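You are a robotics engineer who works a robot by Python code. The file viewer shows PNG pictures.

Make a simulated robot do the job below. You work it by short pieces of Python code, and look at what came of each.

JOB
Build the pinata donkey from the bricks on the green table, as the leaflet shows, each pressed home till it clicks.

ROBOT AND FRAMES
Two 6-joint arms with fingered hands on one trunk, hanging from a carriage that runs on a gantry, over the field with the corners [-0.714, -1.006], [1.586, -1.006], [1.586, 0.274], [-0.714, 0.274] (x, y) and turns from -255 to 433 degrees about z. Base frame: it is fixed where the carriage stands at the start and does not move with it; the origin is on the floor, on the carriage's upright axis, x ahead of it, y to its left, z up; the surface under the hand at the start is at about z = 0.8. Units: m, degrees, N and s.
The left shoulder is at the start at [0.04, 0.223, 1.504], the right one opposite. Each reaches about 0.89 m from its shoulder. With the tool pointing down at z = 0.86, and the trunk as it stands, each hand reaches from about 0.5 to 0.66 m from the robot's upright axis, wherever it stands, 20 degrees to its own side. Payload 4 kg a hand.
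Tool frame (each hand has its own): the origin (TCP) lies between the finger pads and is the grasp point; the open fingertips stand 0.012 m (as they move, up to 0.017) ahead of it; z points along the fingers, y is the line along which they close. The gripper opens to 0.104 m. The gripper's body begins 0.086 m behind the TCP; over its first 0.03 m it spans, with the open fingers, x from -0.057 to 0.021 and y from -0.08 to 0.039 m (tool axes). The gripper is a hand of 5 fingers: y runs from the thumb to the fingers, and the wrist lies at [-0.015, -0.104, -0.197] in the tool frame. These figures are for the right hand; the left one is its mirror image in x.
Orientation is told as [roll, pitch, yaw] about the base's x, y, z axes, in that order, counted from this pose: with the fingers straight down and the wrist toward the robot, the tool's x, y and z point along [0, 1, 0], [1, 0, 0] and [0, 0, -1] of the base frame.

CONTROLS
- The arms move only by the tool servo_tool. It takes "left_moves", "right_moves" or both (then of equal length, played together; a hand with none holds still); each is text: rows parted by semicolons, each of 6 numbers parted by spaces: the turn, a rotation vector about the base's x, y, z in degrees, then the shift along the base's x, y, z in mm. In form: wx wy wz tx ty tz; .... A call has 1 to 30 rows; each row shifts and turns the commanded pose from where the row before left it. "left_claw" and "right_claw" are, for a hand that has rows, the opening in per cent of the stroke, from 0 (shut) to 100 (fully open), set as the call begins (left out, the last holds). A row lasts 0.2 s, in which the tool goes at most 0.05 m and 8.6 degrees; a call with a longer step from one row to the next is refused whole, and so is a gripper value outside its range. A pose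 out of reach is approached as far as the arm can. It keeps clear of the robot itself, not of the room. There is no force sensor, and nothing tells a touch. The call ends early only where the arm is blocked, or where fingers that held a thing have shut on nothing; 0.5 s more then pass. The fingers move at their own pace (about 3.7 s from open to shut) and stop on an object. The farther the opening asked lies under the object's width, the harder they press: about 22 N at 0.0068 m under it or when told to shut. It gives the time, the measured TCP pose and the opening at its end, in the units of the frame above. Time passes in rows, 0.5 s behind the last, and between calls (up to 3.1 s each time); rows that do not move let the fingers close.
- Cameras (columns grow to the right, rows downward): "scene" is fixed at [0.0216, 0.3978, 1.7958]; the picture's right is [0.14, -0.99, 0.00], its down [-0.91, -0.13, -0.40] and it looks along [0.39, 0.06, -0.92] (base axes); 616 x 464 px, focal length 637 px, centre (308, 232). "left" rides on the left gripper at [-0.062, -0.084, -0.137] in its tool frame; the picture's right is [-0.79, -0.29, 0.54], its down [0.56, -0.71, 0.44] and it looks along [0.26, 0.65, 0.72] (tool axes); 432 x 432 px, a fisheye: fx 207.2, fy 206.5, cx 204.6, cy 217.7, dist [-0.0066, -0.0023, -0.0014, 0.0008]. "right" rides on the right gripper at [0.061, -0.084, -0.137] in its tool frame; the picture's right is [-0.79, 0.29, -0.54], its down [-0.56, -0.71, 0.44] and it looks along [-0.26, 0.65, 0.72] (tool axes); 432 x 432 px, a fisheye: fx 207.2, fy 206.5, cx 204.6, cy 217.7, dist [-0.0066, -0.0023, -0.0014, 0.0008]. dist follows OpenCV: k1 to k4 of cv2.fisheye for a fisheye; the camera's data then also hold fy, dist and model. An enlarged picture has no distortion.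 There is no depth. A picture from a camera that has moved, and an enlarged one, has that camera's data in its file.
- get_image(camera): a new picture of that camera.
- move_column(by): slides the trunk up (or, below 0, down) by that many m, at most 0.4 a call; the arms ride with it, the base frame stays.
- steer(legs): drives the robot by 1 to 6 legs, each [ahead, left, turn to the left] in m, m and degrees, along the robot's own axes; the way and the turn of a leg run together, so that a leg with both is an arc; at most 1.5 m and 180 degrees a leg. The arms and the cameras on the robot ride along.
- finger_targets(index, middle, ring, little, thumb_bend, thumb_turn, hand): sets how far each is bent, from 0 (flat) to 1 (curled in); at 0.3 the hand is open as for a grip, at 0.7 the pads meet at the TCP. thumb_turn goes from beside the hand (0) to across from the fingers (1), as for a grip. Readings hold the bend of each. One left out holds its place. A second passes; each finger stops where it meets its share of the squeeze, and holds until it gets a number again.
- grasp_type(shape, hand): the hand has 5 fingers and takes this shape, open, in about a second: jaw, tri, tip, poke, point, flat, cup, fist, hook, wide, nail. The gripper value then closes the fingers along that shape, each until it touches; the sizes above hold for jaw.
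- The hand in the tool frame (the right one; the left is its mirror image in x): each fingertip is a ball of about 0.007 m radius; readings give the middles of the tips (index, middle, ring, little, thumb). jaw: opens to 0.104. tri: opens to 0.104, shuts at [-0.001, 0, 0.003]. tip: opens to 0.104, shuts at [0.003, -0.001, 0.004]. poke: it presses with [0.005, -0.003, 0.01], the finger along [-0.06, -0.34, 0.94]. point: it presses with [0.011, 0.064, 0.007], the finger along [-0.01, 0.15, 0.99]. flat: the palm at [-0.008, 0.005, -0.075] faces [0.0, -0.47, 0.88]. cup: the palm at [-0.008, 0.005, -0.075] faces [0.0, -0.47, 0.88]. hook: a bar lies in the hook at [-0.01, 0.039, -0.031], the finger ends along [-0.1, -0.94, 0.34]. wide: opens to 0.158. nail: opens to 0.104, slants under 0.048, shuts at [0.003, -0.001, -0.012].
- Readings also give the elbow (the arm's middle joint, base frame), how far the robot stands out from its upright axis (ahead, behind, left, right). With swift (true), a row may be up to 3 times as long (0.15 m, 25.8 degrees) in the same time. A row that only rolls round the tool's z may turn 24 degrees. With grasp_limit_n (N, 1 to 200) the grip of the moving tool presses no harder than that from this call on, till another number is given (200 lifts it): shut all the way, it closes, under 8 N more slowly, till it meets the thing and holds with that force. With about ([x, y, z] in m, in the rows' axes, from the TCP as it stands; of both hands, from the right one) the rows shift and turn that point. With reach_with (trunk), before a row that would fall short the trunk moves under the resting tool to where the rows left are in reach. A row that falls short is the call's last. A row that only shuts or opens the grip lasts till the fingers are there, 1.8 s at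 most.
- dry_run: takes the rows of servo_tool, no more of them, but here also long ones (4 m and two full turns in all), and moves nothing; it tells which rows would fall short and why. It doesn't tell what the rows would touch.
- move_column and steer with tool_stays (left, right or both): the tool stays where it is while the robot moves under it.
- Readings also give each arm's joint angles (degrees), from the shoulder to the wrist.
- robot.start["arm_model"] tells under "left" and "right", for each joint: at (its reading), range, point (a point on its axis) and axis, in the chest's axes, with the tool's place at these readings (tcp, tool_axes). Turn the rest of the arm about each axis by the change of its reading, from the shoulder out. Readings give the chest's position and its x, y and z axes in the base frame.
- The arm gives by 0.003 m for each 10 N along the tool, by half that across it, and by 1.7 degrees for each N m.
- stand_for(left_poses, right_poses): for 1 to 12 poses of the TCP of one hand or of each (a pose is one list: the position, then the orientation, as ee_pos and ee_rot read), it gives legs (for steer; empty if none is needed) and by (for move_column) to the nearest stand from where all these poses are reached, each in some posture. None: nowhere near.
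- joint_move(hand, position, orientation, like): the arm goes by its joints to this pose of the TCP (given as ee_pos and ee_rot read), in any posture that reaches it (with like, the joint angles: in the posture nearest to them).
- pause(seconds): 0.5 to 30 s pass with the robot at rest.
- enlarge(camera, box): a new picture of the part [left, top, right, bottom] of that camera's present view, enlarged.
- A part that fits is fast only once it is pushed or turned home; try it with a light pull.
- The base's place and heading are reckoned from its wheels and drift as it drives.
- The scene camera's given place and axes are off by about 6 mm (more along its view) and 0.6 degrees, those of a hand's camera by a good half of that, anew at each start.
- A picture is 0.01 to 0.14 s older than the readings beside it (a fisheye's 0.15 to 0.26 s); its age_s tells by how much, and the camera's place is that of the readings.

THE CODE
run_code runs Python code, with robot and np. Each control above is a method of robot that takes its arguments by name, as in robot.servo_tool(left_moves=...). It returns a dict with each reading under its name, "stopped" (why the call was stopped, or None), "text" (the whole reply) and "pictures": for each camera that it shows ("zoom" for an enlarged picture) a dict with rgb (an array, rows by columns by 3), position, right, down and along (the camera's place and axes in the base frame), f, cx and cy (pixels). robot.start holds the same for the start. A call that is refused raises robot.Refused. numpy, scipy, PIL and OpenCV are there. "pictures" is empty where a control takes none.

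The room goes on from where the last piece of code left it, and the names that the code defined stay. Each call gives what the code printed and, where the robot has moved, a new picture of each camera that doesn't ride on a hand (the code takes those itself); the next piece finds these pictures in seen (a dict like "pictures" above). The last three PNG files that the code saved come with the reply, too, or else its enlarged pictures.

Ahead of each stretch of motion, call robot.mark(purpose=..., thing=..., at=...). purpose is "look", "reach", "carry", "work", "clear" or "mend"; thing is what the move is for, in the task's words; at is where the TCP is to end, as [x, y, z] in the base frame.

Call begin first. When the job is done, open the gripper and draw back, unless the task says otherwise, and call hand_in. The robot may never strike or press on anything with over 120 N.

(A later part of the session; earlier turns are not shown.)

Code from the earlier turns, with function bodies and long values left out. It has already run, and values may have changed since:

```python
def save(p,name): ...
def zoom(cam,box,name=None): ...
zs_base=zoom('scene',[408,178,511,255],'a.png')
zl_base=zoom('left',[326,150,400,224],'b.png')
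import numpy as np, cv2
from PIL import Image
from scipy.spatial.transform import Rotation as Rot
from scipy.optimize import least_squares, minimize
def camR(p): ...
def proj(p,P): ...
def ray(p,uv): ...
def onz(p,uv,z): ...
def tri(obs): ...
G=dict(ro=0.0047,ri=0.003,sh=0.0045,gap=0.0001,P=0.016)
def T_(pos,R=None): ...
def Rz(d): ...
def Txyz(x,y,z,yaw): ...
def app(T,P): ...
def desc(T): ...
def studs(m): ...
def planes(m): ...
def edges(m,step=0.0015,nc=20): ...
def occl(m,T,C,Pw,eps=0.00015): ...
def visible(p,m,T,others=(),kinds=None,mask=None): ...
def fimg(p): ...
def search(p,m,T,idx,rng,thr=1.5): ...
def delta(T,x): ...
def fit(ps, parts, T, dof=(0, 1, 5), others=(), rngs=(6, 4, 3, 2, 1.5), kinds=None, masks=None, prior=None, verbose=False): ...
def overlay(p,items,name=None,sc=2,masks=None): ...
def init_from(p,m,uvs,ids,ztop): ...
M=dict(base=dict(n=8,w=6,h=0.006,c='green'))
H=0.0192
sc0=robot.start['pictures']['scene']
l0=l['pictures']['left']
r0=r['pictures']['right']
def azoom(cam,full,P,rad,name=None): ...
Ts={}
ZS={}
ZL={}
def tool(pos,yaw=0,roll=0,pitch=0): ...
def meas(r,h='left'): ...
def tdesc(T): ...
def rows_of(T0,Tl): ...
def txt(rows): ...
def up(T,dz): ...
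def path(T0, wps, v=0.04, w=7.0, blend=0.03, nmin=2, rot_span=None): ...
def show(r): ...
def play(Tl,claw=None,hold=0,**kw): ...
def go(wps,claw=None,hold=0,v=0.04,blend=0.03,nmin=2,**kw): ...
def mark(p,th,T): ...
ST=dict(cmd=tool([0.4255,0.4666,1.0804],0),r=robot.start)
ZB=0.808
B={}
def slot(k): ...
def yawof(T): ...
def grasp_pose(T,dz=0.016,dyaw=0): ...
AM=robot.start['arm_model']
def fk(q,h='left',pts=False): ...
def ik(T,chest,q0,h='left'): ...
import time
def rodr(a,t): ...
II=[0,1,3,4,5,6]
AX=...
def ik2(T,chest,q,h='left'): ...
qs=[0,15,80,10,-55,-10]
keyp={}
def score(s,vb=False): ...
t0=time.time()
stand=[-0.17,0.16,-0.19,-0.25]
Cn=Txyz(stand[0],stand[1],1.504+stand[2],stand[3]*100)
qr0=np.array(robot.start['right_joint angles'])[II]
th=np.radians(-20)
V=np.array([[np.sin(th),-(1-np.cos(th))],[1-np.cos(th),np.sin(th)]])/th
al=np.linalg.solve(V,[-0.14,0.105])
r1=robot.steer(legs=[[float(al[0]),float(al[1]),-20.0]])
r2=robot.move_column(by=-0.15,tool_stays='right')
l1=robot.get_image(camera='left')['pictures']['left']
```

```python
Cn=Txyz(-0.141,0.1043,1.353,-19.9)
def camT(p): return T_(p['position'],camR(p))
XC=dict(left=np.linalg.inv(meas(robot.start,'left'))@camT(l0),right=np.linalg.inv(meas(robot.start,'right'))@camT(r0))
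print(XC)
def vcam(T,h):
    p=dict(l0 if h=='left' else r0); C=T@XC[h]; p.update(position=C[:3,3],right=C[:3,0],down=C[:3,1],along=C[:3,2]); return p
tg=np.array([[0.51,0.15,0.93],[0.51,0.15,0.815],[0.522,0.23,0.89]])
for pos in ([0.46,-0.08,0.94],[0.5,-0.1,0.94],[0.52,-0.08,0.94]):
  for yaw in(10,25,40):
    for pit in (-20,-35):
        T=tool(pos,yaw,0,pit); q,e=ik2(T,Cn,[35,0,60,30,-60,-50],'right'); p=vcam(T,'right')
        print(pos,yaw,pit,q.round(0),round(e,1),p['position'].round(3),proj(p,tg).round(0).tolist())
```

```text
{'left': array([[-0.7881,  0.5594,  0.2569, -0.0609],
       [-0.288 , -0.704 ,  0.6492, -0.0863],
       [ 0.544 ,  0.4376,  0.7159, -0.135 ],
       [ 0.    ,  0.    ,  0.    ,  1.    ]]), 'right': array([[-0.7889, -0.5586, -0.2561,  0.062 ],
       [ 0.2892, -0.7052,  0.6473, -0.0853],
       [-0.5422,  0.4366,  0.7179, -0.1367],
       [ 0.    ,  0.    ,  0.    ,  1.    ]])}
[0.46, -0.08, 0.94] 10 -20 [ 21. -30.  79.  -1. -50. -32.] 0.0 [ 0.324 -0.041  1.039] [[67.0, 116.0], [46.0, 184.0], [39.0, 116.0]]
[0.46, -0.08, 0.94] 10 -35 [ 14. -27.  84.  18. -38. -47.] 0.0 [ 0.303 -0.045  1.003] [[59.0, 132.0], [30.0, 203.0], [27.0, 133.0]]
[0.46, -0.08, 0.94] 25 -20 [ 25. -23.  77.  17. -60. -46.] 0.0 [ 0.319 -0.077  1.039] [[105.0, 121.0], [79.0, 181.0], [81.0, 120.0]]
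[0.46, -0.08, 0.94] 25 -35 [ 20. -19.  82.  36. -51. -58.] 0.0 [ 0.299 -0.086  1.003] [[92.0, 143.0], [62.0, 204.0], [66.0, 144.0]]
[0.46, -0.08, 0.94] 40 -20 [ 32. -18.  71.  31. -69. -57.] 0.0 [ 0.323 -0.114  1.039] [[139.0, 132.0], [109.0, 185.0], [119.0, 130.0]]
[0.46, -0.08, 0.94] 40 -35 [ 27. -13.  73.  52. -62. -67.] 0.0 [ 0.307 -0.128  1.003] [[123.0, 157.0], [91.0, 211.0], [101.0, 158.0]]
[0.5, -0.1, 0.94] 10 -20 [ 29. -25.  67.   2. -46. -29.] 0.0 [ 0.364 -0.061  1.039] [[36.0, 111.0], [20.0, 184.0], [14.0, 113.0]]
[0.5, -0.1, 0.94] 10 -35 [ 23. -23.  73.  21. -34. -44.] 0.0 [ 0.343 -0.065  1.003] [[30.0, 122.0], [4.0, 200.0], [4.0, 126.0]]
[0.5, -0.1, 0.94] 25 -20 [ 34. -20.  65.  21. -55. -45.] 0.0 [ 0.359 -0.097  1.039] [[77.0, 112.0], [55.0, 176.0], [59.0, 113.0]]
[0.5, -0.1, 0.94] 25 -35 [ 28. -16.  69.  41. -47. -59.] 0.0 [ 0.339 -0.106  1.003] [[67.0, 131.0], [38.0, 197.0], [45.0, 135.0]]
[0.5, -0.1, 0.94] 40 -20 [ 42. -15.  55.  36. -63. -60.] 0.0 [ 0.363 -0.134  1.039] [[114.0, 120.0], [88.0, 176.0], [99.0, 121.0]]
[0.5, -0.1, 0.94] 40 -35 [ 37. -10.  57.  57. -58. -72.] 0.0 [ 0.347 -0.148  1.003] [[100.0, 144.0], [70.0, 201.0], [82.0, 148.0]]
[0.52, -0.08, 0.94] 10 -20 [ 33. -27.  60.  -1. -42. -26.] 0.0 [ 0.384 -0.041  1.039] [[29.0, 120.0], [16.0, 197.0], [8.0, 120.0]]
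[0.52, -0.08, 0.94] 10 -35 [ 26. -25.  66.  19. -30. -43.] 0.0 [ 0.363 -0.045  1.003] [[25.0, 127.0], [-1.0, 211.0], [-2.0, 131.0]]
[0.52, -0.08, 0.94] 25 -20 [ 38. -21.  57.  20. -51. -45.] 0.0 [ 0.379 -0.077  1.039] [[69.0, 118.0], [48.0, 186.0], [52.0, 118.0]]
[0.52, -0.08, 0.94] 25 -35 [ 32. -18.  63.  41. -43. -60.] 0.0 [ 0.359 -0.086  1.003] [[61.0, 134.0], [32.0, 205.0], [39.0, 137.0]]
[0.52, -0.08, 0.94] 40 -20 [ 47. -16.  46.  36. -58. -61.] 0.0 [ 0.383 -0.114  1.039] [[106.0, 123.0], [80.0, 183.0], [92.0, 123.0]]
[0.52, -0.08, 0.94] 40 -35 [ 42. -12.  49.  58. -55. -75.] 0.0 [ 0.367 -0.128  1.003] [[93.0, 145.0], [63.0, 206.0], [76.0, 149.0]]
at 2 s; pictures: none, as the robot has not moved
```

```python
VIEWS=[]  # (picture, thing) of resting things, for calibration
for k in ['pinkA','plate','ear','red','orange','tail','yellow','slope']: VIEWS.append((0,ZL[k],k))
VIEWS.append((0,zl_base,'base'))
print(np.linalg.inv(meas(r2,'left'))@camT(l1))
for k in ['base','pinkA','pinkB','white','ear','red','orange','tail','yellow','slope']:
    z=azoom('left',l1,B[k][:3,3]+[0,0,0.01],0.075 if k=='base' else 0.05)
    print(k,end=' '); T,_=fit(z,M[k],B[k],rngs=(8,6,4,3,2,2),verbose=True); VIEWS.append((1,z,k))
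T=tool([0.48,-0.13,0.95],40,0,-30); q,e=ik2(T,Cn,[35,0,60,30,-60,-50],'right'); print(q,e)
robot.mark(purpose='clear',thing='idle right hand, up from the table before the trunk sinks',at=[0.48,-0.13,1.10])
r3=robot.joint_move(hand='right',position=[0.48,-0.13,1.10],orientation=[0,-30,40],like=[float(v) for v in np.insert(q,2,0)]); print(r3['stopped'],r3['right_ee_pos'],r3['right_ee_rot'],r3['right_joint angles'],r3['clock'])
assert r3['right_ee_pos'][2]>1.08
robot.mark(purpose='reach',thing='first pink 2x2 brick (leg)',at=[0.417,0.398,0.93])
r4=robot.move_column(by=-0.15); print(r4['text'])
l2=robot.get_image(camera='left')['pictures']['left']; save(l2,'l.png')
rr=robot.get_image(camera='right')['pictures']['right']; save(rr,'r.png')
```

```text
[[-0.7898  0.5585  0.2536 -0.059 ]
 [-0.2913 -0.7054  0.6462 -0.0838]
 [ 0.5398  0.4365  0.7198 -0.1357]
 [ 0.      0.      0.      1.    ]]
base [518.92 189.64 808.     0.     0.   -98.15] 2374 0.418 [0.016 0.018 0.021]
pinkA [ 371.38  603.1   808.      0.      0.   -115.25] 275 0.857 [0.189 0.166 0.839]
pinkB [ 391.81  181.64  808.      0.      0.   -112.24] 308 0.474 [0.058 0.06  0.224]
white [ 486.78  636.11  808.      0.      0.   -109.76] 410 0.423 [0.042 0.058 0.141]
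ear [526.37 322.23 808.     0.     0.   -64.69] 200 0.548 [0.076 0.079 0.393]
red [442.17 370.54 808.     0.     0.   -57.9 ] 309 0.541 [0.043 0.049 0.198]
orange [452.54 313.6  808.     0.     0.   -60.83] 303 0.432 [0.037 0.039 0.154]
tail [380.31 354.68 808.     0.     0.   -76.25] 188 0.571 [0.071 0.073 0.462]
yellow [391.7  276.94 808.     0.     0.   -97.27] 666 0.577 [0.04  0.057 0.081]
slope [ 509.07  409.33  808.      0.      0.   -166.45] 239 0.446 [0.047 0.054 0.23 ]
[ 35.3688  -8.6498  65.0607  50.7958 -64.47   -64.8121] 0.0012349797400571323
None [0.4779, -0.1295, 1.0994] [0.1, -30.1, 39.8] [35.2, -8.6, 0.0, 65.1, 50.9, -64.3, -64.8] 6.3
clock: 8.7
left_ee_pos: [0.4176, 0.3973, 0.9308]
left_ee_rot: [0.1, -0.1, -19.8]
left_gripper_width: 0.1033
left_shape: jaw
left_bend: [0.3, 0.3, 0.3, 0.3, 0.3, 0.98]
left_fingertips: [[-0.0112, 0.0584, 0.003], [0.0096, 0.0599, 0.0039], [0.0319, 0.059, 0.0001], [0.0552, 0.0552, -0.0181], [0.0006, -0.0599, 0.0021]]
left_joint angles: [-19.6, 55.1, 0.0, 114.0, 35.7, -50.6, 25.5]
left_elbow: [0.0346, 0.5753, 1.1594]
right_ee_pos: [0.4793, -0.1293, 0.9513]
right_ee_rot: [0.1, -30.1, 39.8]
right_gripper_width: 0.104
right_shape: jaw
right_bend: [0.3, 0.3, 0.3, 0.3, 0.3, 0.98]
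right_fingertips: [[0.0107, 0.0574, 0.0021], [-0.0093, 0.0587, 0.004], [-0.0305, 0.0587, -0.0006], [-0.055, 0.0549, -0.0179], [0.0004, -0.0587, 0.0023]]
right_joint angles: [35.2, -8.7, 0.0, 65.6, 50.7, -64.6, -64.4]
right_elbow: [0.0454, -0.1436, 1.0932]
trunk travel left (down, up): [-0.605, 0.195]
robot x, y, heading: [-0.1436, 0.1073, -20.1]
stands out: [0.74, 0.094, 0.584, 0.286]
chest position: [-0.1409, 0.104, 1.3514]
chest axes: [[0.9402, -0.3405, 0.0001], [0.3405, 0.9402, 0.0], [-0.0001, 0.0, 1.0]]
at 9 s; pictures: scene, l.png, r.png
```

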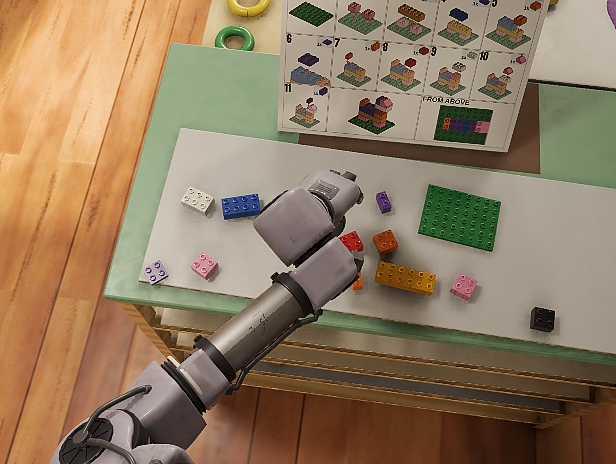

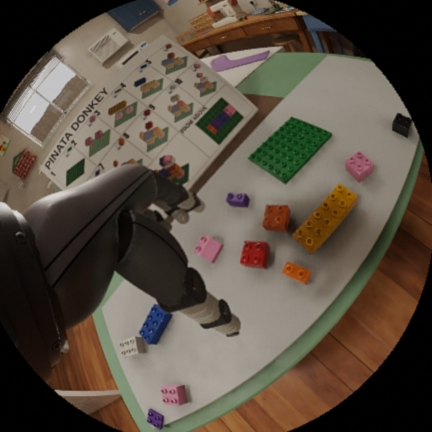

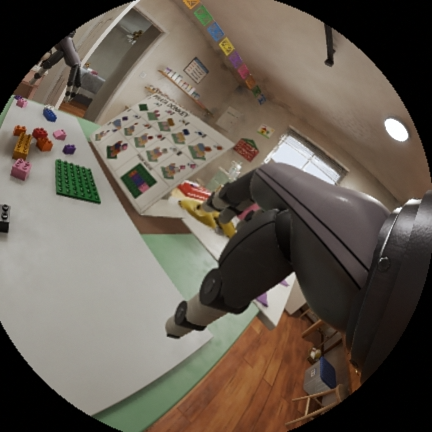

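```python
zoom('scene',[275,62,378,139],'a.png'); zoom('scene',[425,35,528,112],'b.png')
print(np.linalg.inv(meas(r4,'left'))@camT(l2))
ims=[]
for k in ['base','pinkA','pinkB','white','ear','red','orange','tail','yellow','slope']:
    z=azoom('left',l2,B[k][:3,3]+[0,0,0.01],0.075 if k=='base' else 0.055 if k=='yellow' else 0.04)
    print(k,end=' '); T,_=fit(z,M[k],B[k],rngs=(12,10,8,6,4,3,2,2),verbose=True); VIEWS.append((2,z,k))
    if k in('red','orange','slope'): ims.append(overlay(z,[(M[k],T)]))
zr=azoom('right',rr,B['base'][:3,3]+[0,0,0.03],0.07)
T,_=fit(zr,M['base'],B['base'],dof=(0,1,2,5),rngs=(8,6,4,3,2,2),verbose=True); ims.append(overlay(zr,[(M['base'],T)]))
Image.fromarray(np.vstack([np.hstack(ims[:2]),np.hstack(ims[2:])])).save('c.png')
```

```text
[[-0.7891  0.5595  0.2535 -0.0604]
 [-0.2921 -0.7049  0.6464 -0.0857]
 [ 0.5403  0.436   0.7197 -0.1335]
 [ 0.      0.      0.      1.    ]]
base [515.75 189.31 808.     0.     0.   -98.2 ] 2305 0.528 [0.024 0.026 0.032]
pinkA [ 370.7   600.39  808.      0.      0.   -119.06] 292 0.601 [0.077 0.105 0.404]
pinkB [ 389.24  181.62  808.      0.      0.   -112.64] 307 0.566 [0.057 0.065 0.276]
white [ 484.2   632.94  808.      0.      0.   -109.91] 404 0.561 [0.066 0.088 0.187]
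ear [523.31 320.91 808.     0.     0.   -65.83] 191 0.741 [0.104 0.062 0.285]
red [439.36 369.48 808.     0.     0.   -57.7 ] 283 0.783 [0.057 0.052 0.209]
orange [449.58 312.79 808.     0.     0.   -61.12] 291 0.546 [0.04 0.04 0.16]
tail [379.83 354.46 808.     0.     0.   -75.73] 182 0.767 [0.075 0.073 0.345]
yellow [391.26 276.8  808.     0.     0.   -97.14] 725 0.734 [0.04  0.049 0.074]
slope [ 505.84  408.04  808.      0.      0.   -166.95] 214 0.554 [0.064 0.051 0.238]
[515.26 190.25 807.93   0.     0.   -97.93] 2320 0.364 [0.056 0.119 0.071 0.021]
at 9 s; pictures: a.png, b.png, c.png
```

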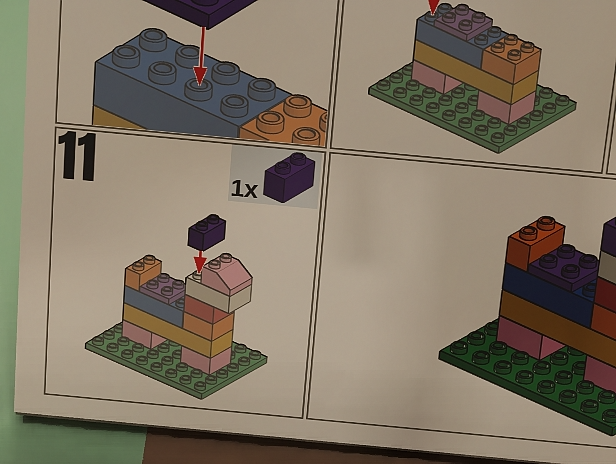

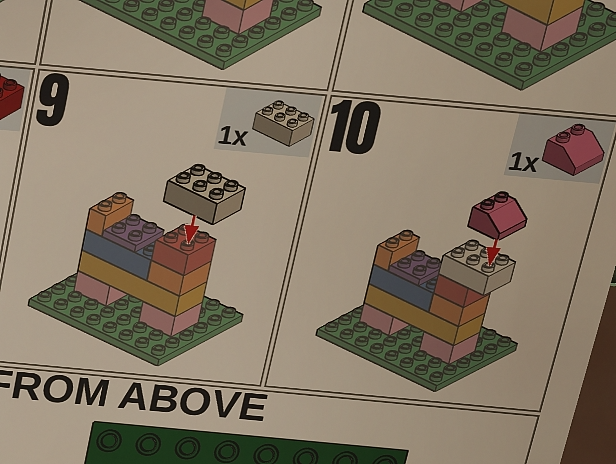

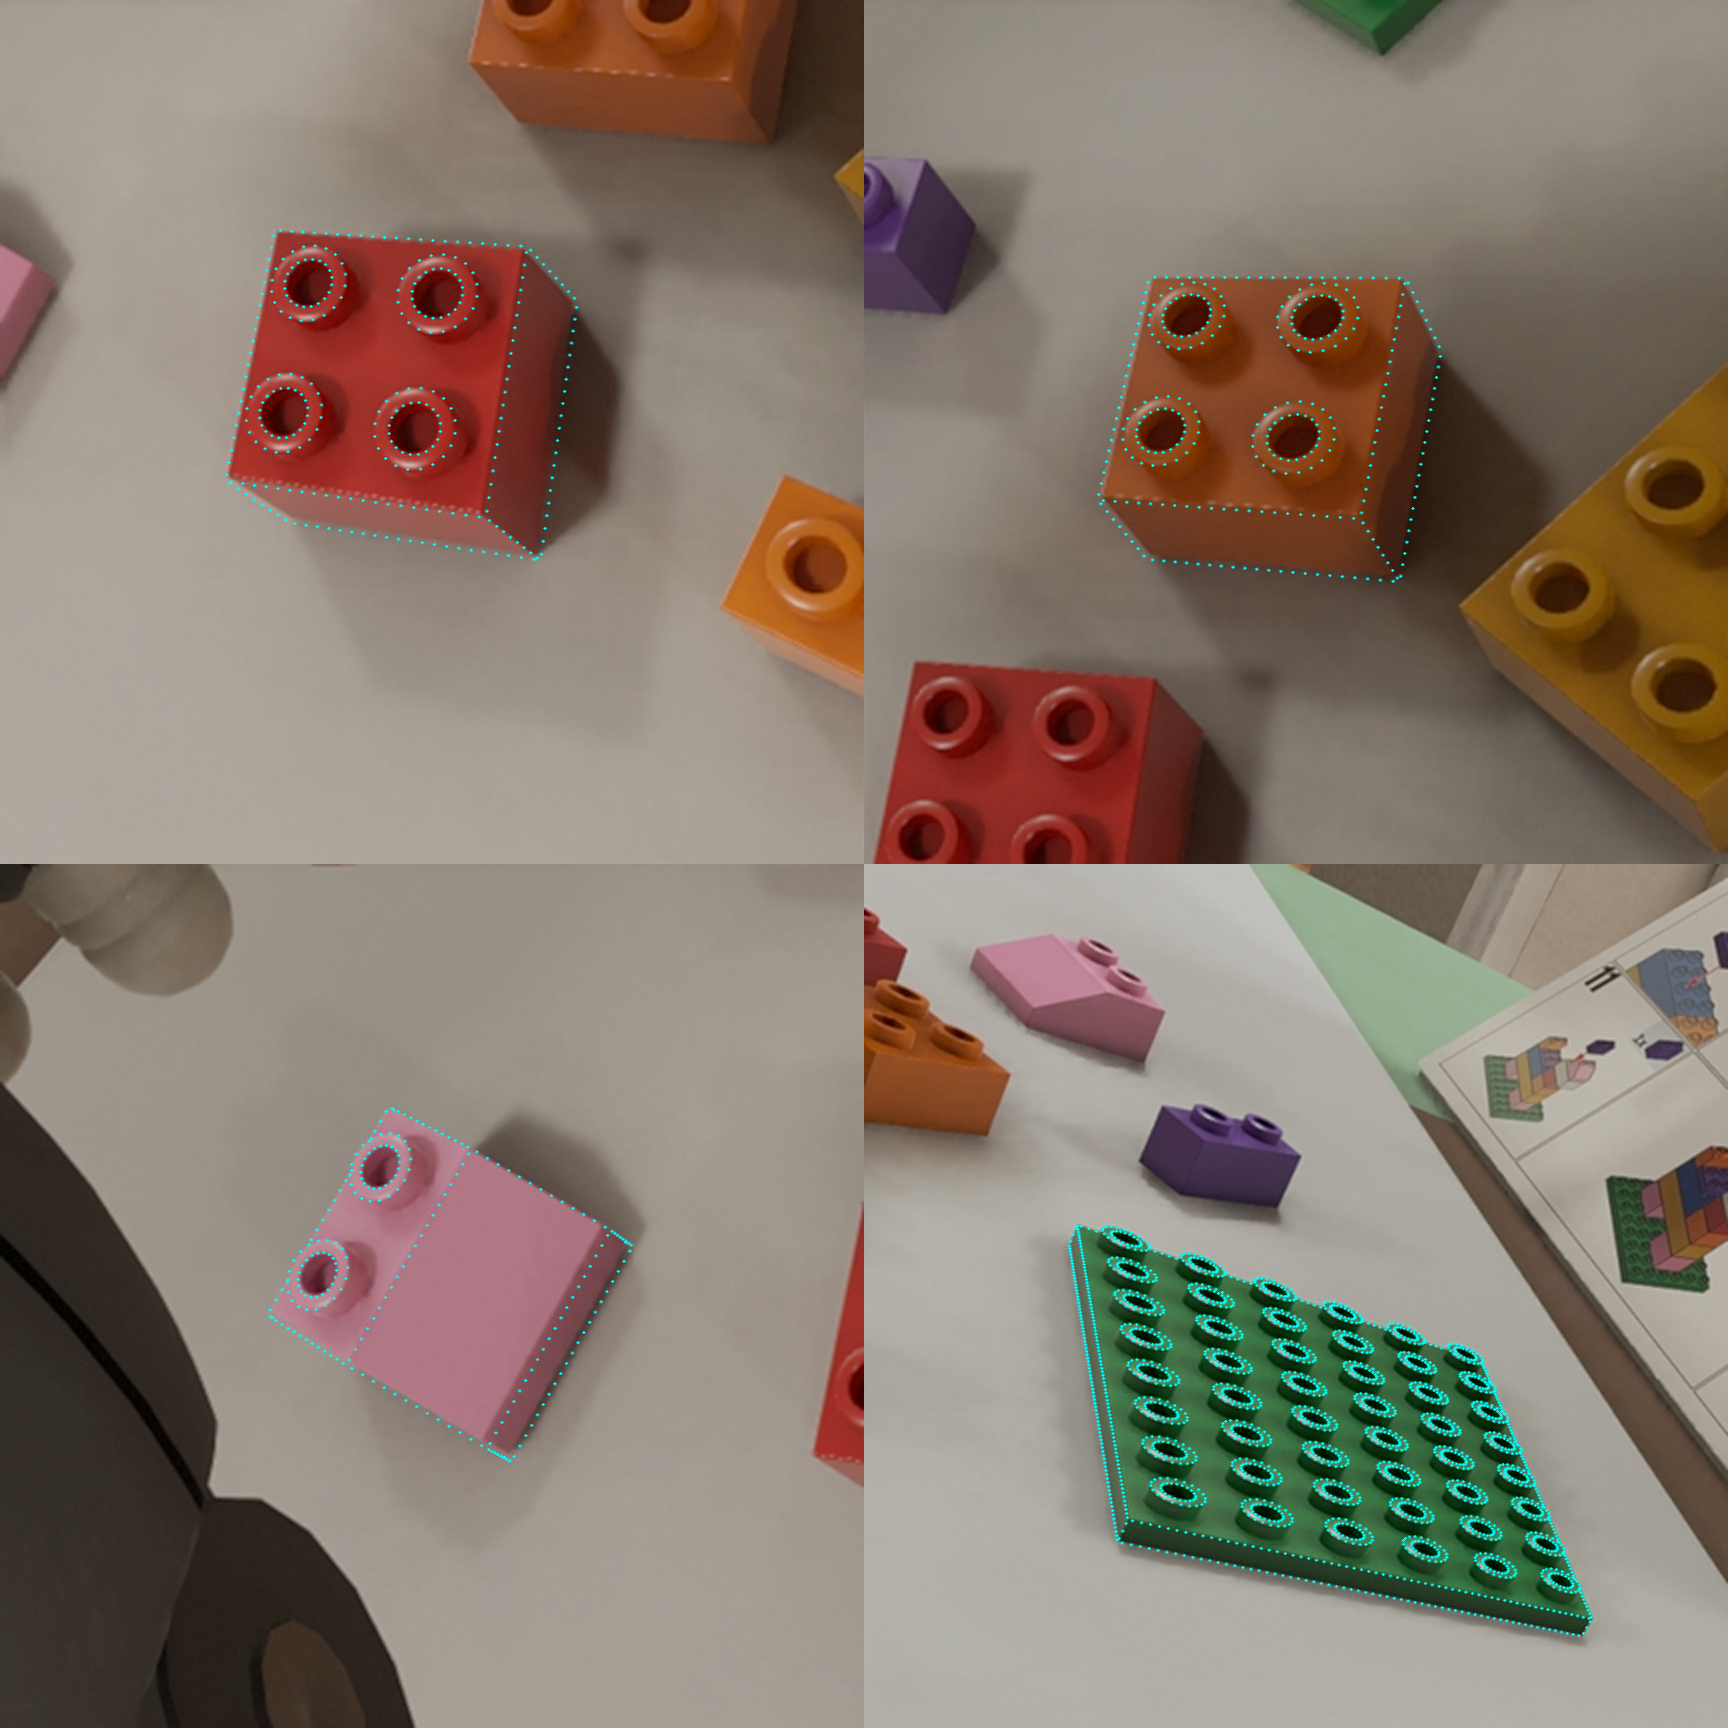

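```python
print(l2['position'],VIEWS[-1][1]['position'])
def withT(p,C):
    fimg(p); q=dict(p); q.update(position=C[:3,3].copy(),right=C[:3,0],down=C[:3,1],along=C[:3,2]); return q
sc1=robot.get_image(camera='scene')['pictures']['scene']
for k in ['white','blue','pinkA','plate','ear','orange','yellow','pinkB']:
    VIEWS.append(('s',azoom('scene',sc1,Ts[k][:3,3],0.05),k))
for k in ['red','tail']: VIEWS.append(('s',ZS[k],k))
VIEWS.append(('s',zs_base,'base'))
for k in ['base','ear','slope']: VIEWS.append(('r',zr,k))
for k in ['pinkB','blue']: VIEWS.append(('r',azoom('right',rr,B[k][:3,3],0.04),k))
M['slope']['lo']=0.0075
def cdelta(C,x): return C@T_(np.array(x[:3])*1e-3,Rot.from_rotvec(np.radians(x[3:])).as_matrix())
CV={}
for v,p,k in VIEWS: CV.setdefault(v,camT(p))
CV0={v:C.copy() for v,C in CV.items()}
CV['s']=B['base']@np.linalg.inv(Ts['base'])@CV['s']
B['base']=Txyz(0.5165,0.1897,ZB,-98.15)
def bundle(rng,local=False,geo=False):
    obs=[]
    for v,p,k in VIEWS:
        q=withT(p,CV[v]); T=B[k]
        if local:
            T,inf=fit(q,M[k],T,rngs=(12,10,8,6,4,3,2))
            if inf['med']>0.8: print('skip',v,k); continue
        idx=visible(q,M[k],T,[(M[j],B[j]) for j in B if j!=k and j!='base'])
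        if k=='base': idx=idx[::3]
        o=search(q,M[k],T,idx,rng); o.update(v=v,p=p,k=k); obs.append(o)
    ks=[k for k in B if k not in('base','black')]; vs=list(CV)
    g0=dict(G); h0=(M['base']['h'],M['plate']['h'],M['slope']['lo'],M['red']['h'])
    def unpack(x):
        Bn=dict(B)
        for i,k in enumerate(ks): Bn[k]=delta(B[k],[x[3*i],x[3*i+1],0,0,0,x[3*i+2]])
        o=3*len(ks); Cn_={v:cdelta(CV[v],x[o+6*i:o+6*i+6]) for i,v in enumerate(vs)}
        if geo:
            g=x[-8:]*1e-3
            for j,n in enumerate(('gap','ro','ri','sh')): G[n]=g0[n]+g[j]
            M['base']['h']=h0[0]+g[4];M['plate']['h']=h0[1]+g[5];M['slope']['lo']=h0[2]+g[6]
            for k in M:
                if k not in('base','plate'): M[k]['h']=h0[3]+g[7]
        return Bn,Cn_
    cache={}
    def res(x):
        Bn,Cn_=unpack(x); key=tuple(x[-8:]) if geo else 0
        if key not in cache: cache[key]={k:edges(M[k])[0] for k in M}
        E=cache[key]
        return np.concatenate([((proj(withT(o['p'],Cn_[o['v']]),app(Bn[o['k']],E[o['k']][o['idx']]))-o['uv'])*o['n']).sum(1)*o['w'] for o in obs])
    s=least_squares(res,np.zeros(3*len(ks)+6*len(vs)+8*geo),loss='cauchy',f_scale=3 if local else 0.6,max_nfev=25)
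    Bn,Cn_=unpack(s.x); B.update(Bn); CV.update(Cn_); print('med',np.median(abs(s.fun)))
t0=time.time(); bundle(2,local=True); bundle(4); bundle(3,geo=True); bundle(2,geo=True); print(time.time()-t0)
print(G,M['base'],M['plate'],M['slope'])
for k in B: print(k,desc(B[k]))
for v in CV: print(v,'cam frame',desc(np.linalg.inv(CV0[v])@CV[v]),'world',(CV[v][:3,3]-CV0[v][:3,3])*1000)
```

```text
[0.3162 0.3694 1.064 ] [0.3162 0.3694 1.064 ]
skip 2 red
med 0.3627339568625234
med 0.37261977097178517
med 0.2314457776085776
med 0.22522512138206058
17.59618830680847
{'ro': np.float64(0.004614926856156692), 'ri': np.float64(0.0028680401396208024), 'sh': np.float64(0.004199382760658271), 'gap': np.float64(0.0003182548443673854), 'P': 0.016} {'n': 8, 'w': 6, 'h': np.float64(0.006172027926526218), 'c': 'green'} {'n': 2, 'w': 2, 'h': np.float64(0.006389364198362956), 'c': 'purple'} {'n': 2, 'w': 2, 'h': np.float64(0.019102906766149255), 'slope': True, 'lo': np.float64(0.0068393943849765475), 'c': 'pink'}
white [ 484.34  638.55  808.      0.      0.   -109.67]
blue [484.18 563.57 808.     0.     0.   -73.16]
pinkA [ 369.34  604.87  808.      0.      0.   -119.18]
plate [349.6  683.41 808.     0.     0.   -50.28]
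ear [524.32 322.45 808.     0.     0.   -64.56]
red [439.57 370.91 808.     0.     0.   -57.97]
orange [449.93 313.6  808.     0.     0.   -60.98]
tail [379.12 355.62 808.     0.     0.   -75.79]
yellow [390.9  277.33 808.     0.     0.   -97.4 ]
pinkB [ 389.14  181.38  808.      0.      0.   -112.24]
black [349.04  54.5  808.     0.     0.   -95.52]
base [516.5  189.7  808.     0.     0.   -98.15]
slope [ 506.86  409.98  808.      0.      0.   -166.47]
0 cam frame [-0.39 -0.27 -1.29 -0.21 -0.01 -0.04] world [-0.5368 -0.1744  1.2558]
1 cam frame [ 1.5  -0.14 -3.31 -0.16 -0.12  0.08] world [-3.0477 -1.1401  1.6214]
2 cam frame [-0.84 -0.14 -2.48 -0.19 -0.15  0.  ] world [-1.2019  0.382   2.3018]
s cam frame [-3.75 -2.84 -3.46  0.23  0.94  0.43] world [0.6868 3.8847 4.3052]
r cam frame [-1.37  0.4   1.02 -0.05  0.2   0.12] world [ 0.2423  0.9845 -1.4379]
at 9 s; pictures: 228_zoom.png, 229_zoom.png, 230_zoom.png
```

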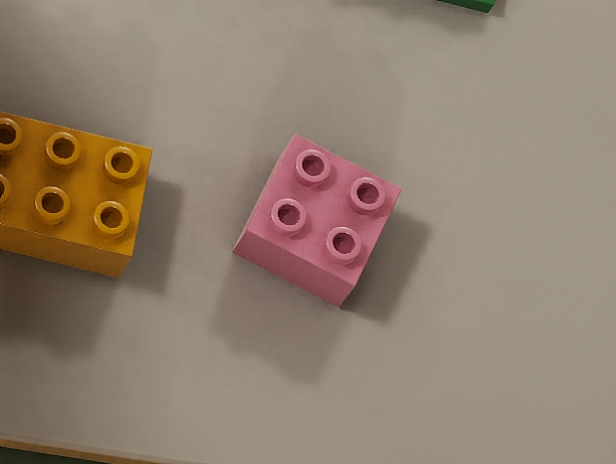

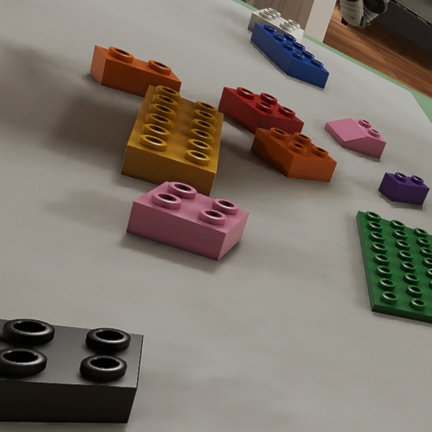

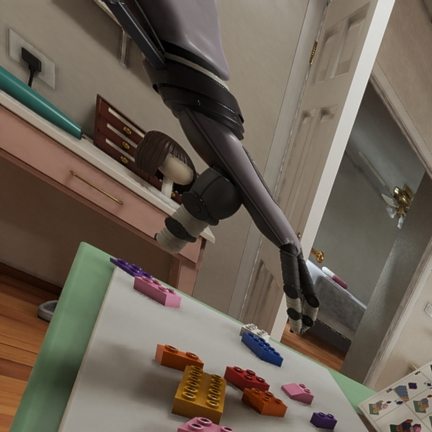

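```python
for k in M:
    if k not in('base','plate'): M[k]['h']=H
M['plate']['h']=0.0064; M['base']['h']=0.0062
Xs=[np.linalg.inv(meas(r_,'left'))@CV[v] for v,r_ in((0,robot.start),(1,r2),(2,r4))]
def avgT(Ts_): return T_(np.mean([T[:3,3] for T in Ts_],0),Rot.from_matrix([T[:3,:3] for T in Ts_]).mean().as_matrix())
for X in Xs: print(desc(X))
XL=avgT(Xs)
ST['cmd']=tool([0.4172,0.3977,0.930],-19.85); ST['r']=r4
Cn=Txyz(-0.141,0.1043,1.353,-19.9)
def qtrace(Tl,q=None):
    q=np.array(ST['r']['left_joint angles'])[II] if q is None else q
    for T in Tl:
        q,e=ik2(T,Cn,q); print('  ',tdesc(T).round(0),q.round(0),round(e,1))
    return q
for dy in(0,90):
    g=grasp_pose(B['pinkA'],0.016,dy)
    Tl_=path(ST['cmd'],[up(g,0.04)])+[g]+path(g,[up(g,0.06),up(grasp_pose(B['base']@slot('pinkA')),0.05)])
    qtrace(Tl_); print(robot.dry_run(left_moves=txt(rows_of(ST['cmd'],Tl_)[:30]))['text'][:200])
```

```text
[ -61.07  -86.87 -136.3    31.25  -32.95 -159.97]
[ -61.12  -86.24 -137.38   31.07  -32.82 -159.74]
[ -60.41  -86.98 -135.76   31.08  -32.84 -159.78]
   [416. 404. 928.   0.   0. -20.] [-21.  57. 114.  36. -48.  26.] 0.0
   [411. 424. 922.   0.   0. -21.] [-26.  62. 112.  38. -41.  29.] 0.0
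   [404. 457. 911.   0.   0. -23.] [-37.  72. 108.  38. -27.  35.] 0.0
   [396. 490. 901.   0.   0. -24.] [-50.  82. 101.  22.  -9.  58.] 0.1
   [388. 523. 890.   0.   0. -25.] [-54.  83.  92.   5.   2.  73.] 0.1
   [381. 556. 880.   0.   0. -27.] [-56.  83.  89.  20.   6.  57.] 0.1
   [374. 583. 871.   0.   0. -28.] [-61.  87.  88.  47.  11.  33.] 0.1
   [371. 599. 866.   0.   0. -29.] [-69.  93.  86.  61.  18.  24.] 0.1
   [369. 605. 864.   0.   0. -29.] [-71.  95.  85.  64.  20.  23.] 0.1
   [369. 605. 824.   0.   0. -29.] [-95. 114.  79.  93.  40.  15.] 0.0
   [369. 605. 831.   0.   0. -29.] [-92. 111.  81.  90.  37.  15.] 0.0
   [369. 605. 854.   0.   0. -29.] [-79. 102.  84.  78.  27.  17.] 0.0
   [377. 585. 881.   0.   0. -28.] [-57.  82.  82.  13.  14.  63.] 0.1
   [391. 551. 883.   0.   0. -26.] [-55.  85.  92.  35.   3.  44.] 0.1
   [404. 516. 883.   0.   0. -24.] [-37.  73.  99.  57. -19.  14.] 0.0
   [418. 481. 883.   0.   0. -22.] [-26.  62. 101.  50. -33.  13.] 0.0
   [432. 447. 882.   0.   0. -21.] [-18.  53. 102.  43. -43.  13.] 0.1
   [446. 412. 882.   0.   0. -19.] [-10.  44. 102.  36. -52.  12.] 0.0
   [459. 377. 882.   0.   0. -17.] [ -4.  36. 101.  29. -58.  11.] 0.0
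   [473. 343. 881.   0.   0. -15.] [  1.  28.  99.  22. -63.  10.] 0.0
   [487. 308. 881.   0.   0. -13.] [  6.  21.  96.  15. -65.  10.] 0.0
   [500. 273. 881.   0.   0. -11.] [ 11.  14.  92.   8. -66.  10.] 0.0
   [512. 244. 880.   0.   0.  -9.] [ 15.  10.  88.   3. -66.  11.] 0.0
   [519. 227. 880.   0.   0.  -8.] [ 17.   7.  85.  -0. -66.  12.] 0.0
   [521. 221. 880.   0.   0.  -8.] [ 17.   6.  84.  -1. -66.  12.] 0.0
left hand would fall short: row 8, 10, 12, 13 (row 8: joint 1 at its end (1 is at the shoulder); short by 0.004 m and 0.0 degrees; another posture of the arm reaches the last pose; with reach_with the
   [416. 401. 929.   0.   0. -19.] [-20.  55. 114.  35. -51.  27.] 0.1
   [414. 411. 926.   0.   0. -15.] [-22.  56. 114.  31. -50.  33.] 0.0
   [410. 428. 920.   0.   0.  -8.] [-25.  57. 113.  26. -49.  43.] 0.0
   [406. 445. 915.   0.   0.  -1.] [-27.  58. 112.  22. -49.  52.] 0.0
   [402. 462. 910.   0.   0.   5.] [-29.  58. 111.  18. -50.  60.] 0.0
   [399. 479. 904.   0.   0.  12.] [-30.  58. 110.  15. -52.  67.] 0.0
   [395. 495. 899.   0.   0.  18.] [-31.  58. 109.  13. -54.  74.] 0.0
   [391. 512. 894.   0.   0.  25.] [-31.  58. 108.  12. -56.  79.] 0.0
   [387. 529. 888.   0.   0.  31.] [-31.  57. 106.  11. -59.  84.] 0.0
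   [383. 546. 883.   0.   0.  38.] [-30.  57. 105.  11. -61.  89.] 0.0
   [379. 563. 877.   0.   0.  44.] [-29.  56. 103.  11. -64.  93.] 0.0
   [375. 580. 872.   0.   0.  51.] [-28.  55. 100.  11. -67.  96.] 0.0
   [372. 594. 868.   0.   0.  56.] [-27.  55.  98.  12. -69.  99.] 0.0
   [370. 602. 865.   0.   0.  60.] [-26.  54.  97.  12. -70. 101.] 0.0
   [369. 605. 864.   0.   0.  61.] [-26.  54.  97.  12. -70. 101.] 0.0
   [369. 605. 824.   0.   0.  61.] [-20.  45.  88.   6. -67.  95.] 0.0
   [369. 605. 831.   0.   0.  61.] [-21.  47.  90.   7. -68.  96.] 0.0
   [369. 605. 854.   0.   0.  61.] [-24.  51.  95.  10. -70.  99.] 0.0
   [377. 585. 881.   0.   0.  57.] [-26.  55. 100.  13. -72. 100.] 0.0
   [391. 551. 883.   0.   0.  51.] [-21.  50. 102.   9. -74.  90.] 0.0
   [404. 516. 883.   0.   0.  45.] [-16.  43. 102.   5. -74.  81.] 0.0
   [418. 481. 883.   0.   0.  39.] [-12.  38. 102.   2. -74.  71.] 0.0
   [432. 447. 882.   0.   0.  32.] [ -7.  32. 101.  -0. -73.  63.] 0.0
   [446. 412. 882.   0.   0.  26.] [ -3.  27. 100.  -2. -72.  54.] 0.0
   [459. 377. 882.   0.   0.  20.] [  0.  23.  98.  -3. -71.  46.] 0.0
   [473. 343. 881.   0.   0.  14.] [  4.  18.  96.  -3. -70.  38.] 0.0
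   [487. 308. 881.   0.   0.   7.] [  8.  14.  94.  -3. -69.  30.] 0.0
   [500. 273. 881.   0.   0.   1.] [ 12.  11.  90.  -3. -68.  22.] 0.0
   [512. 244. 880.   0.   0.  -4.] [ 15.   8.  87.  -2. -66.  17.] 0.0
   [519. 227. 880.   0.   0.  -7.] [ 17.   7.  85.  -1. -66.  13.] 0.0
   [521. 221. 880.   0.   0.  -8.] [ 17.   6.  84.  -1. -66.  12.] 0.1
every row is in reach
left fingertips at the last pose, as now bent (base frame): [[0.575, 0.209, 0.876], [0.579, 0.23, 0.875], [0.581, 0.251, 0.879], [0.58, 0.275, 0.897], [0.46, 0.234, 0.877]]
at 9 s; pictures: scene
```

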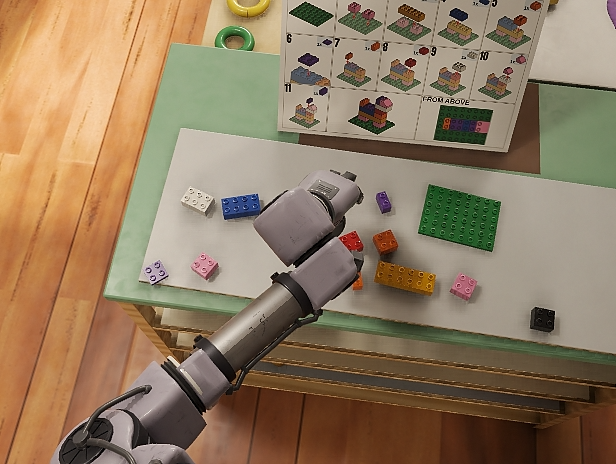

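```python
g=grasp_pose(B['pinkA'],0.016,90)
mark('reach','first pink 2x2 brick (leg)',g)
r=robot.grasp_type(shape='tri',hand='left'); print(r['left_fingertips'],r['left_bend'])
r=go(up(g,0.03),claw=46); print(r['left_fingertips'])
def lcam(P,rad=0.04,name=None,T=None):
    # left camera zoom around P, posed by the commanded tool pose and my mount calibration
    C=(ST['cmd'] if T is None else T)@XL
    z=azoom('left',withT(l0,C),np.asarray(P),rad,name); z['given']=camT(z); return withT(z,C)
def rcam(P,rad=0.04,name=None):
    z=azoom('right',withT(rr,CV['r']),np.asarray(P),rad,name); z['given']=camT(z); return withT(z,CV['r'])
def scam(P,rad=0.04,name=None):
    return withT(azoom('scene',withT(sc0,CV['s']),np.asarray(P),rad,name),CV['s'])
z=lcam(B['pinkA'][:3,3]+[0,0,0.025],0.045)
T,inf=fit(z,M['pinkA'],B['pinkA'],rngs=(14,12,10,8,6,4,3,2),verbose=True)
T,inf=fit(z,M['pinkA'],T,dof=(0,1,2,5),rngs=(4,3,2,2),verbose=True); print(desc(B['pinkA']))
print('given cam',(z['given'][:3,3]-z['position'])*1000)
im=overlay(z,[(M['pinkA'],T)])
for t in r['left_fingertips']:
    Pw=app(ST['cmd'],t); u=proj(z,Pw)[0]*2; cv2.circle(im,(int(u[0]),int(u[1])),int(2*z['f']*0.007/np.linalg.norm(Pw-z['position'])),(255,255,0),1)
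Image.fromarray(im).save('a.png')
save(robot.get_image(camera='left')['pictures']['left'],'l.png')
```

```text
[[-0.0112, 0.0584, 0.003], [0.0096, 0.0599, 0.0039], [0.0261, -0.0066, -0.0511], [0.0423, -0.0096, -0.0571], [0.0006, -0.0599, 0.0021]] [0.3, 0.3, 0.93, 0.93, 0.3, 0.98]
t 13.0 stop None cmd [369.34 604.87 854.     0.     0.    60.82] meas [371.4 605.8 852.1   0.    0.   60.7] w 0.0481
   tips [[-7.8, 30.9, 3.3], [9.4, 32.0, 4.4], [0.0, -31.8, 3.2]] bend [0.52, 0.51, 0.95, 0.96, 0.51, 1.0] chest z 1.3514
[[-0.0078, 0.0309, 0.0033], [0.0094, 0.032, 0.0044], [0.0258, -0.0081, -0.0554], [0.0414, -0.0094, -0.0605], [0.0, -0.0318, 0.0032]]
[ 370.27  604.02  808.      0.      0.   -119.75] 103 0.231 [0.05  0.05  0.173]
[ 370.39  603.17  809.49    0.      0.   -119.28] 103 0.216 [0.049 0.194 0.319 0.163]
[ 369.34  604.87  808.      0.      0.   -119.18]
given cam [ 1.0853  2.7024 -2.581 ]
at 13 s; pictures: scene, a.png, l.png
```

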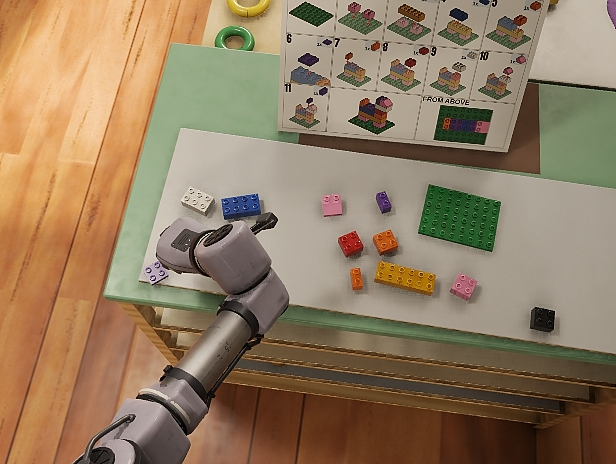

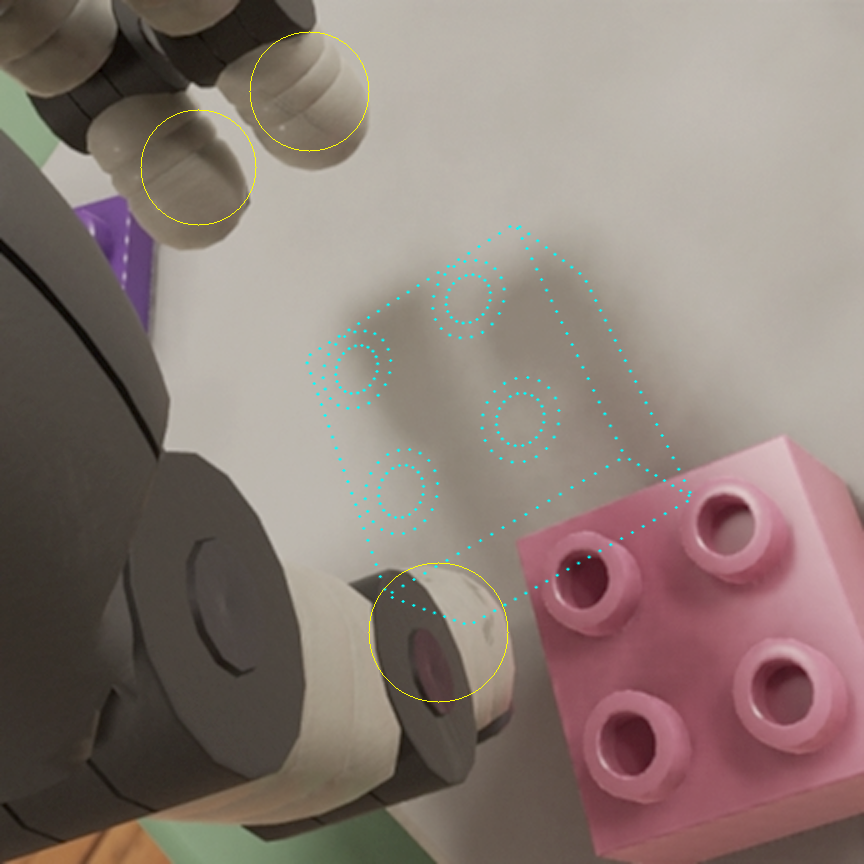

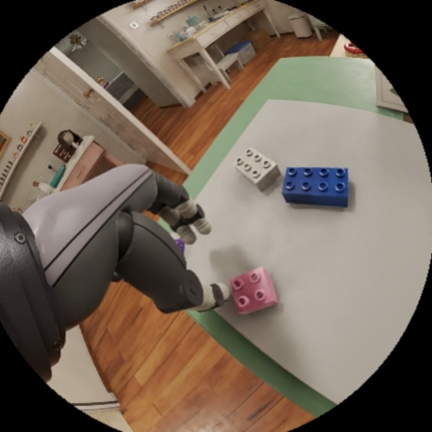

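```python
lf=robot.get_image(camera='left')['pictures']['left']; q=withT(lf,ST['cmd']@XL)
overlay(q,[(M[k],B[k]) for k in('white','blue','pinkA','plate')],'a.png',sc=3)
z=zoom('left',[210,250,290,330],'b.png')
zz=rcam([0.37,0.59,0.84],0.04); overlay(zz,[(M[k],B[k]) for k in('pinkA','plate')],'c.png');
```

```text
at 13 s; pictures: a.png, b.png, c.png
```

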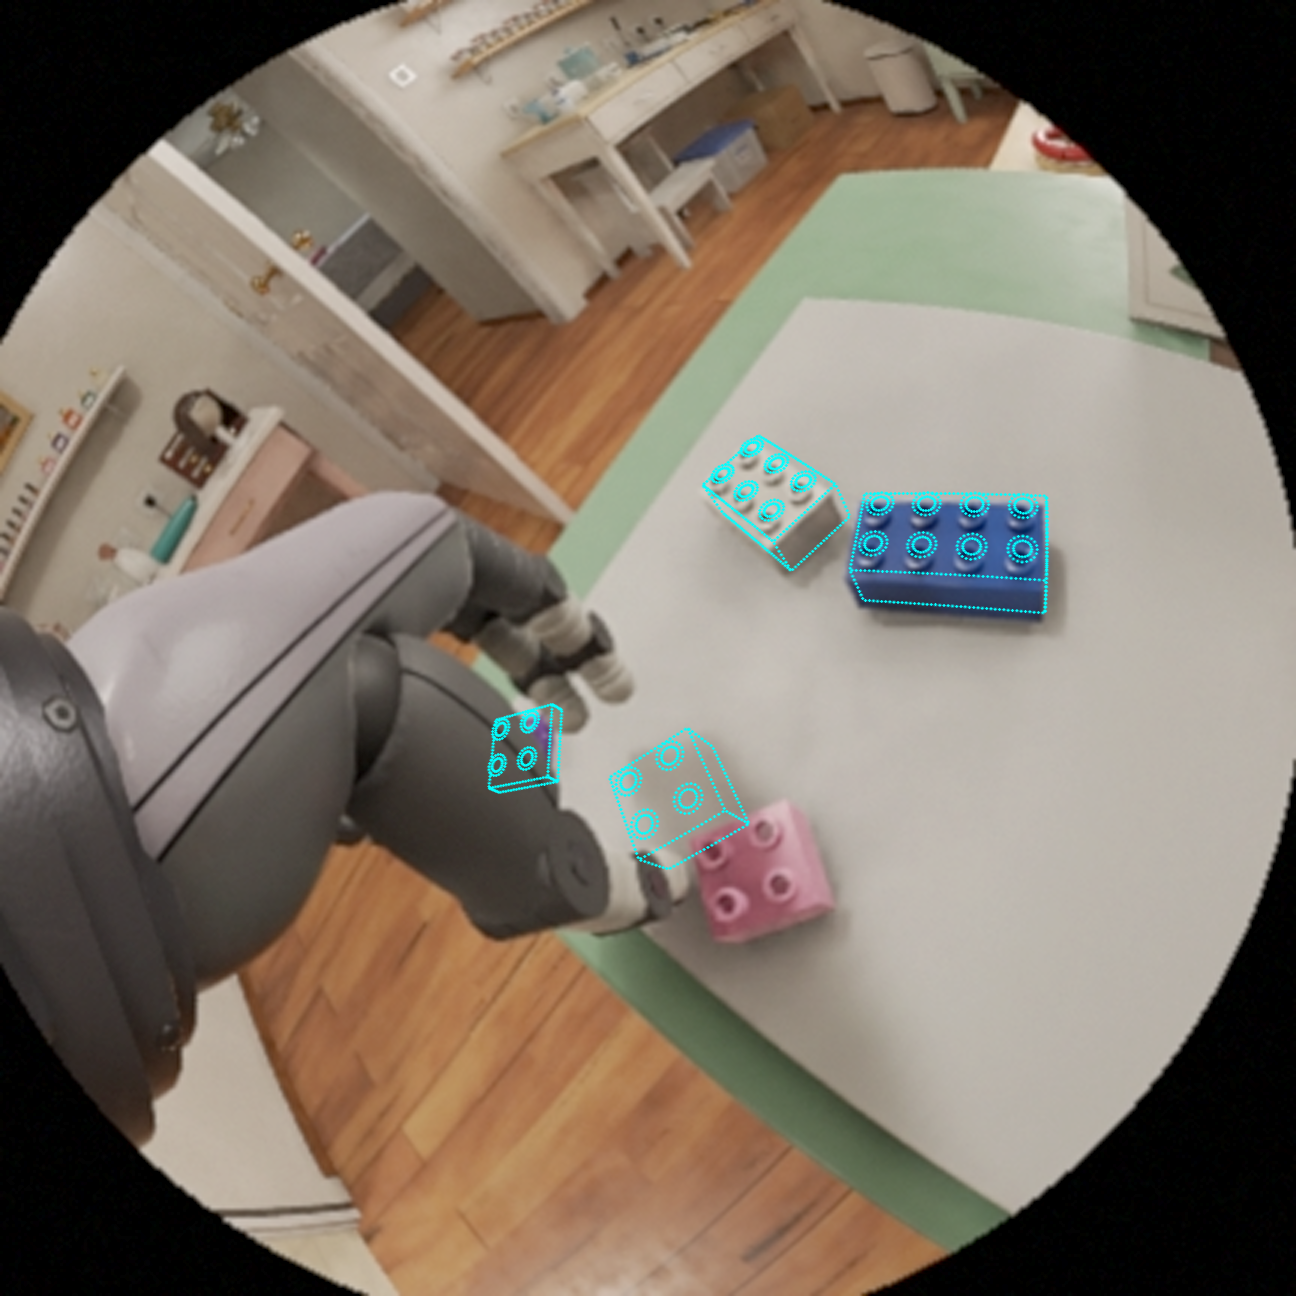

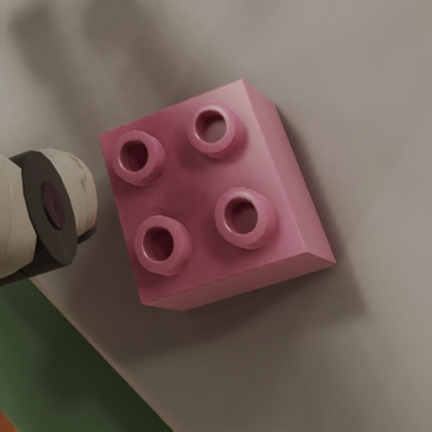

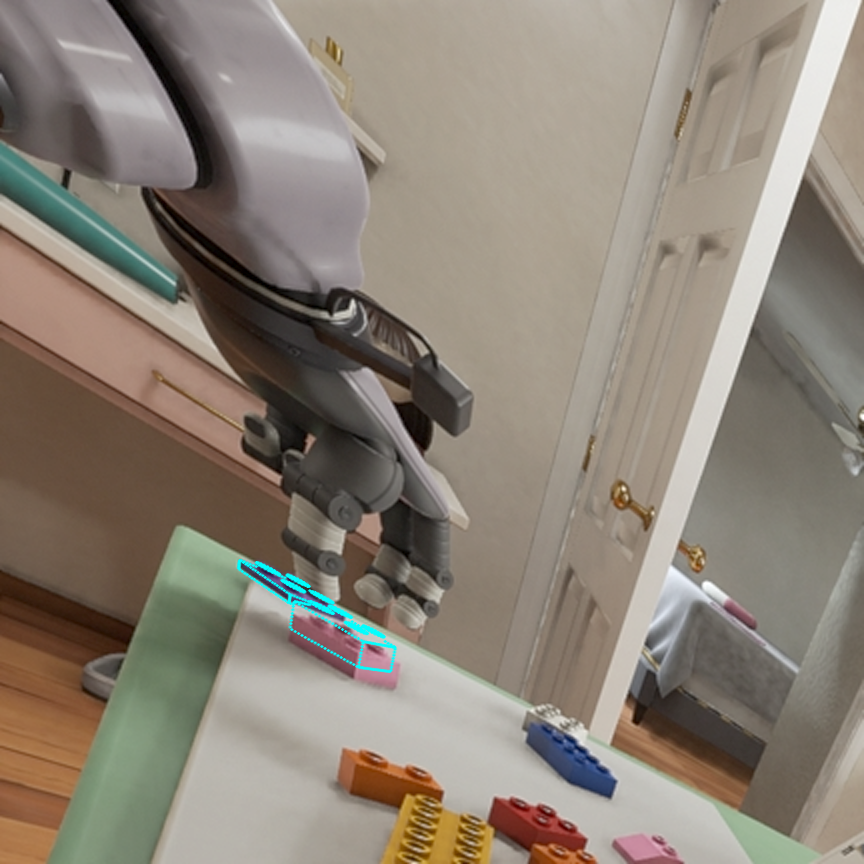

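```python
def fitcam(zs,items,C,rngs=(12,10,8,6,4,3,2,2),dof=(0,1,2,3,4,5),verbose=True):
    # find camera pose from known things: fit a rigid shift of the world about the camera
    parts=[(m,np.linalg.inv(T_(C[:3,3]))@T) for m,T in items]
    W,inf=fit([withT(z,C) for z in zs],parts,T_(C[:3,3]),dof=(0,1,2),rngs=rngs)
    if len(dof)>3: W,inf=fit([withT(z,C) for z in zs],parts,W,dof=dof,rngs=(4,3,2,2))
    C2=T_(C[:3,3])@np.linalg.inv(W)@C
    if verbose: print('cam fit',inf['n'],inf['med'],inf['sd'],'tool',tdesc(C2@np.linalg.inv(XL)))
    return C2
zw=lcam(B['white'][:3,3]+[0,0,0.01],0.04); zb_=lcam(B['blue'][:3,3]+[0,0,0.01],0.045)
C3=fitcam([zw,zb_],[(M[k],B[k]) for k in('white','blue')],meas(r)@XL)
zp=withT(z,C3)
T=init_from(zp,M['pinkA'],[(159,243),(133,156),(211,126),(242,213)],[0,1,3,2],ZB+H+0.004)
T,inf=fit(zp,M['pinkA'],T,verbose=True); T6,_=fit(zp,M['pinkA'],T,dof=range(6),verbose=True)
overlay(zp,[(M['pinkA'],T)],'a.png'); overlay(withT(zb_,C3),[(M['blue'],B['blue'])],'b.png')
print(desc(np.linalg.inv(meas(r))@C3),desc(np.linalg.inv(ST['cmd'])@C3),desc(XL), desc(np.linalg.inv(camT(z))@C3))
CAL=[(CV[0],meas(robot.start),CV0[0]),(CV[1],meas(r2),CV0[1]),(CV[2],meas(r4),CV0[2]),(C3,meas(r),camT(z))]
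```

```text
cam fit 1096 0.2 [0.073 0.052 0.061 0.015 0.024 0.01 ] tool [373.64 605.9  853.34  -0.13   0.12  60.57]
[369.44 566.96 807.8    0.     0.   -37.6 ] 307 0.335 [0.015 0.014 0.059]
[369.43 566.69 808.25  -0.31  -0.07 -37.58] 306 0.209 [0.015 0.024 0.071 0.048 0.045 0.032]
[ -62.26  -85.37 -138.03   31.06  -32.7  -159.66] [ -63.43  -83.68 -136.13   31.06  -32.7  -159.54] [ -60.87  -86.7  -136.48   31.13  -32.87 -159.83] [ 1.05 -2.7  -2.27 -0.05  0.26 -0.  ]
at 13 s; pictures: a.png, b.png
```

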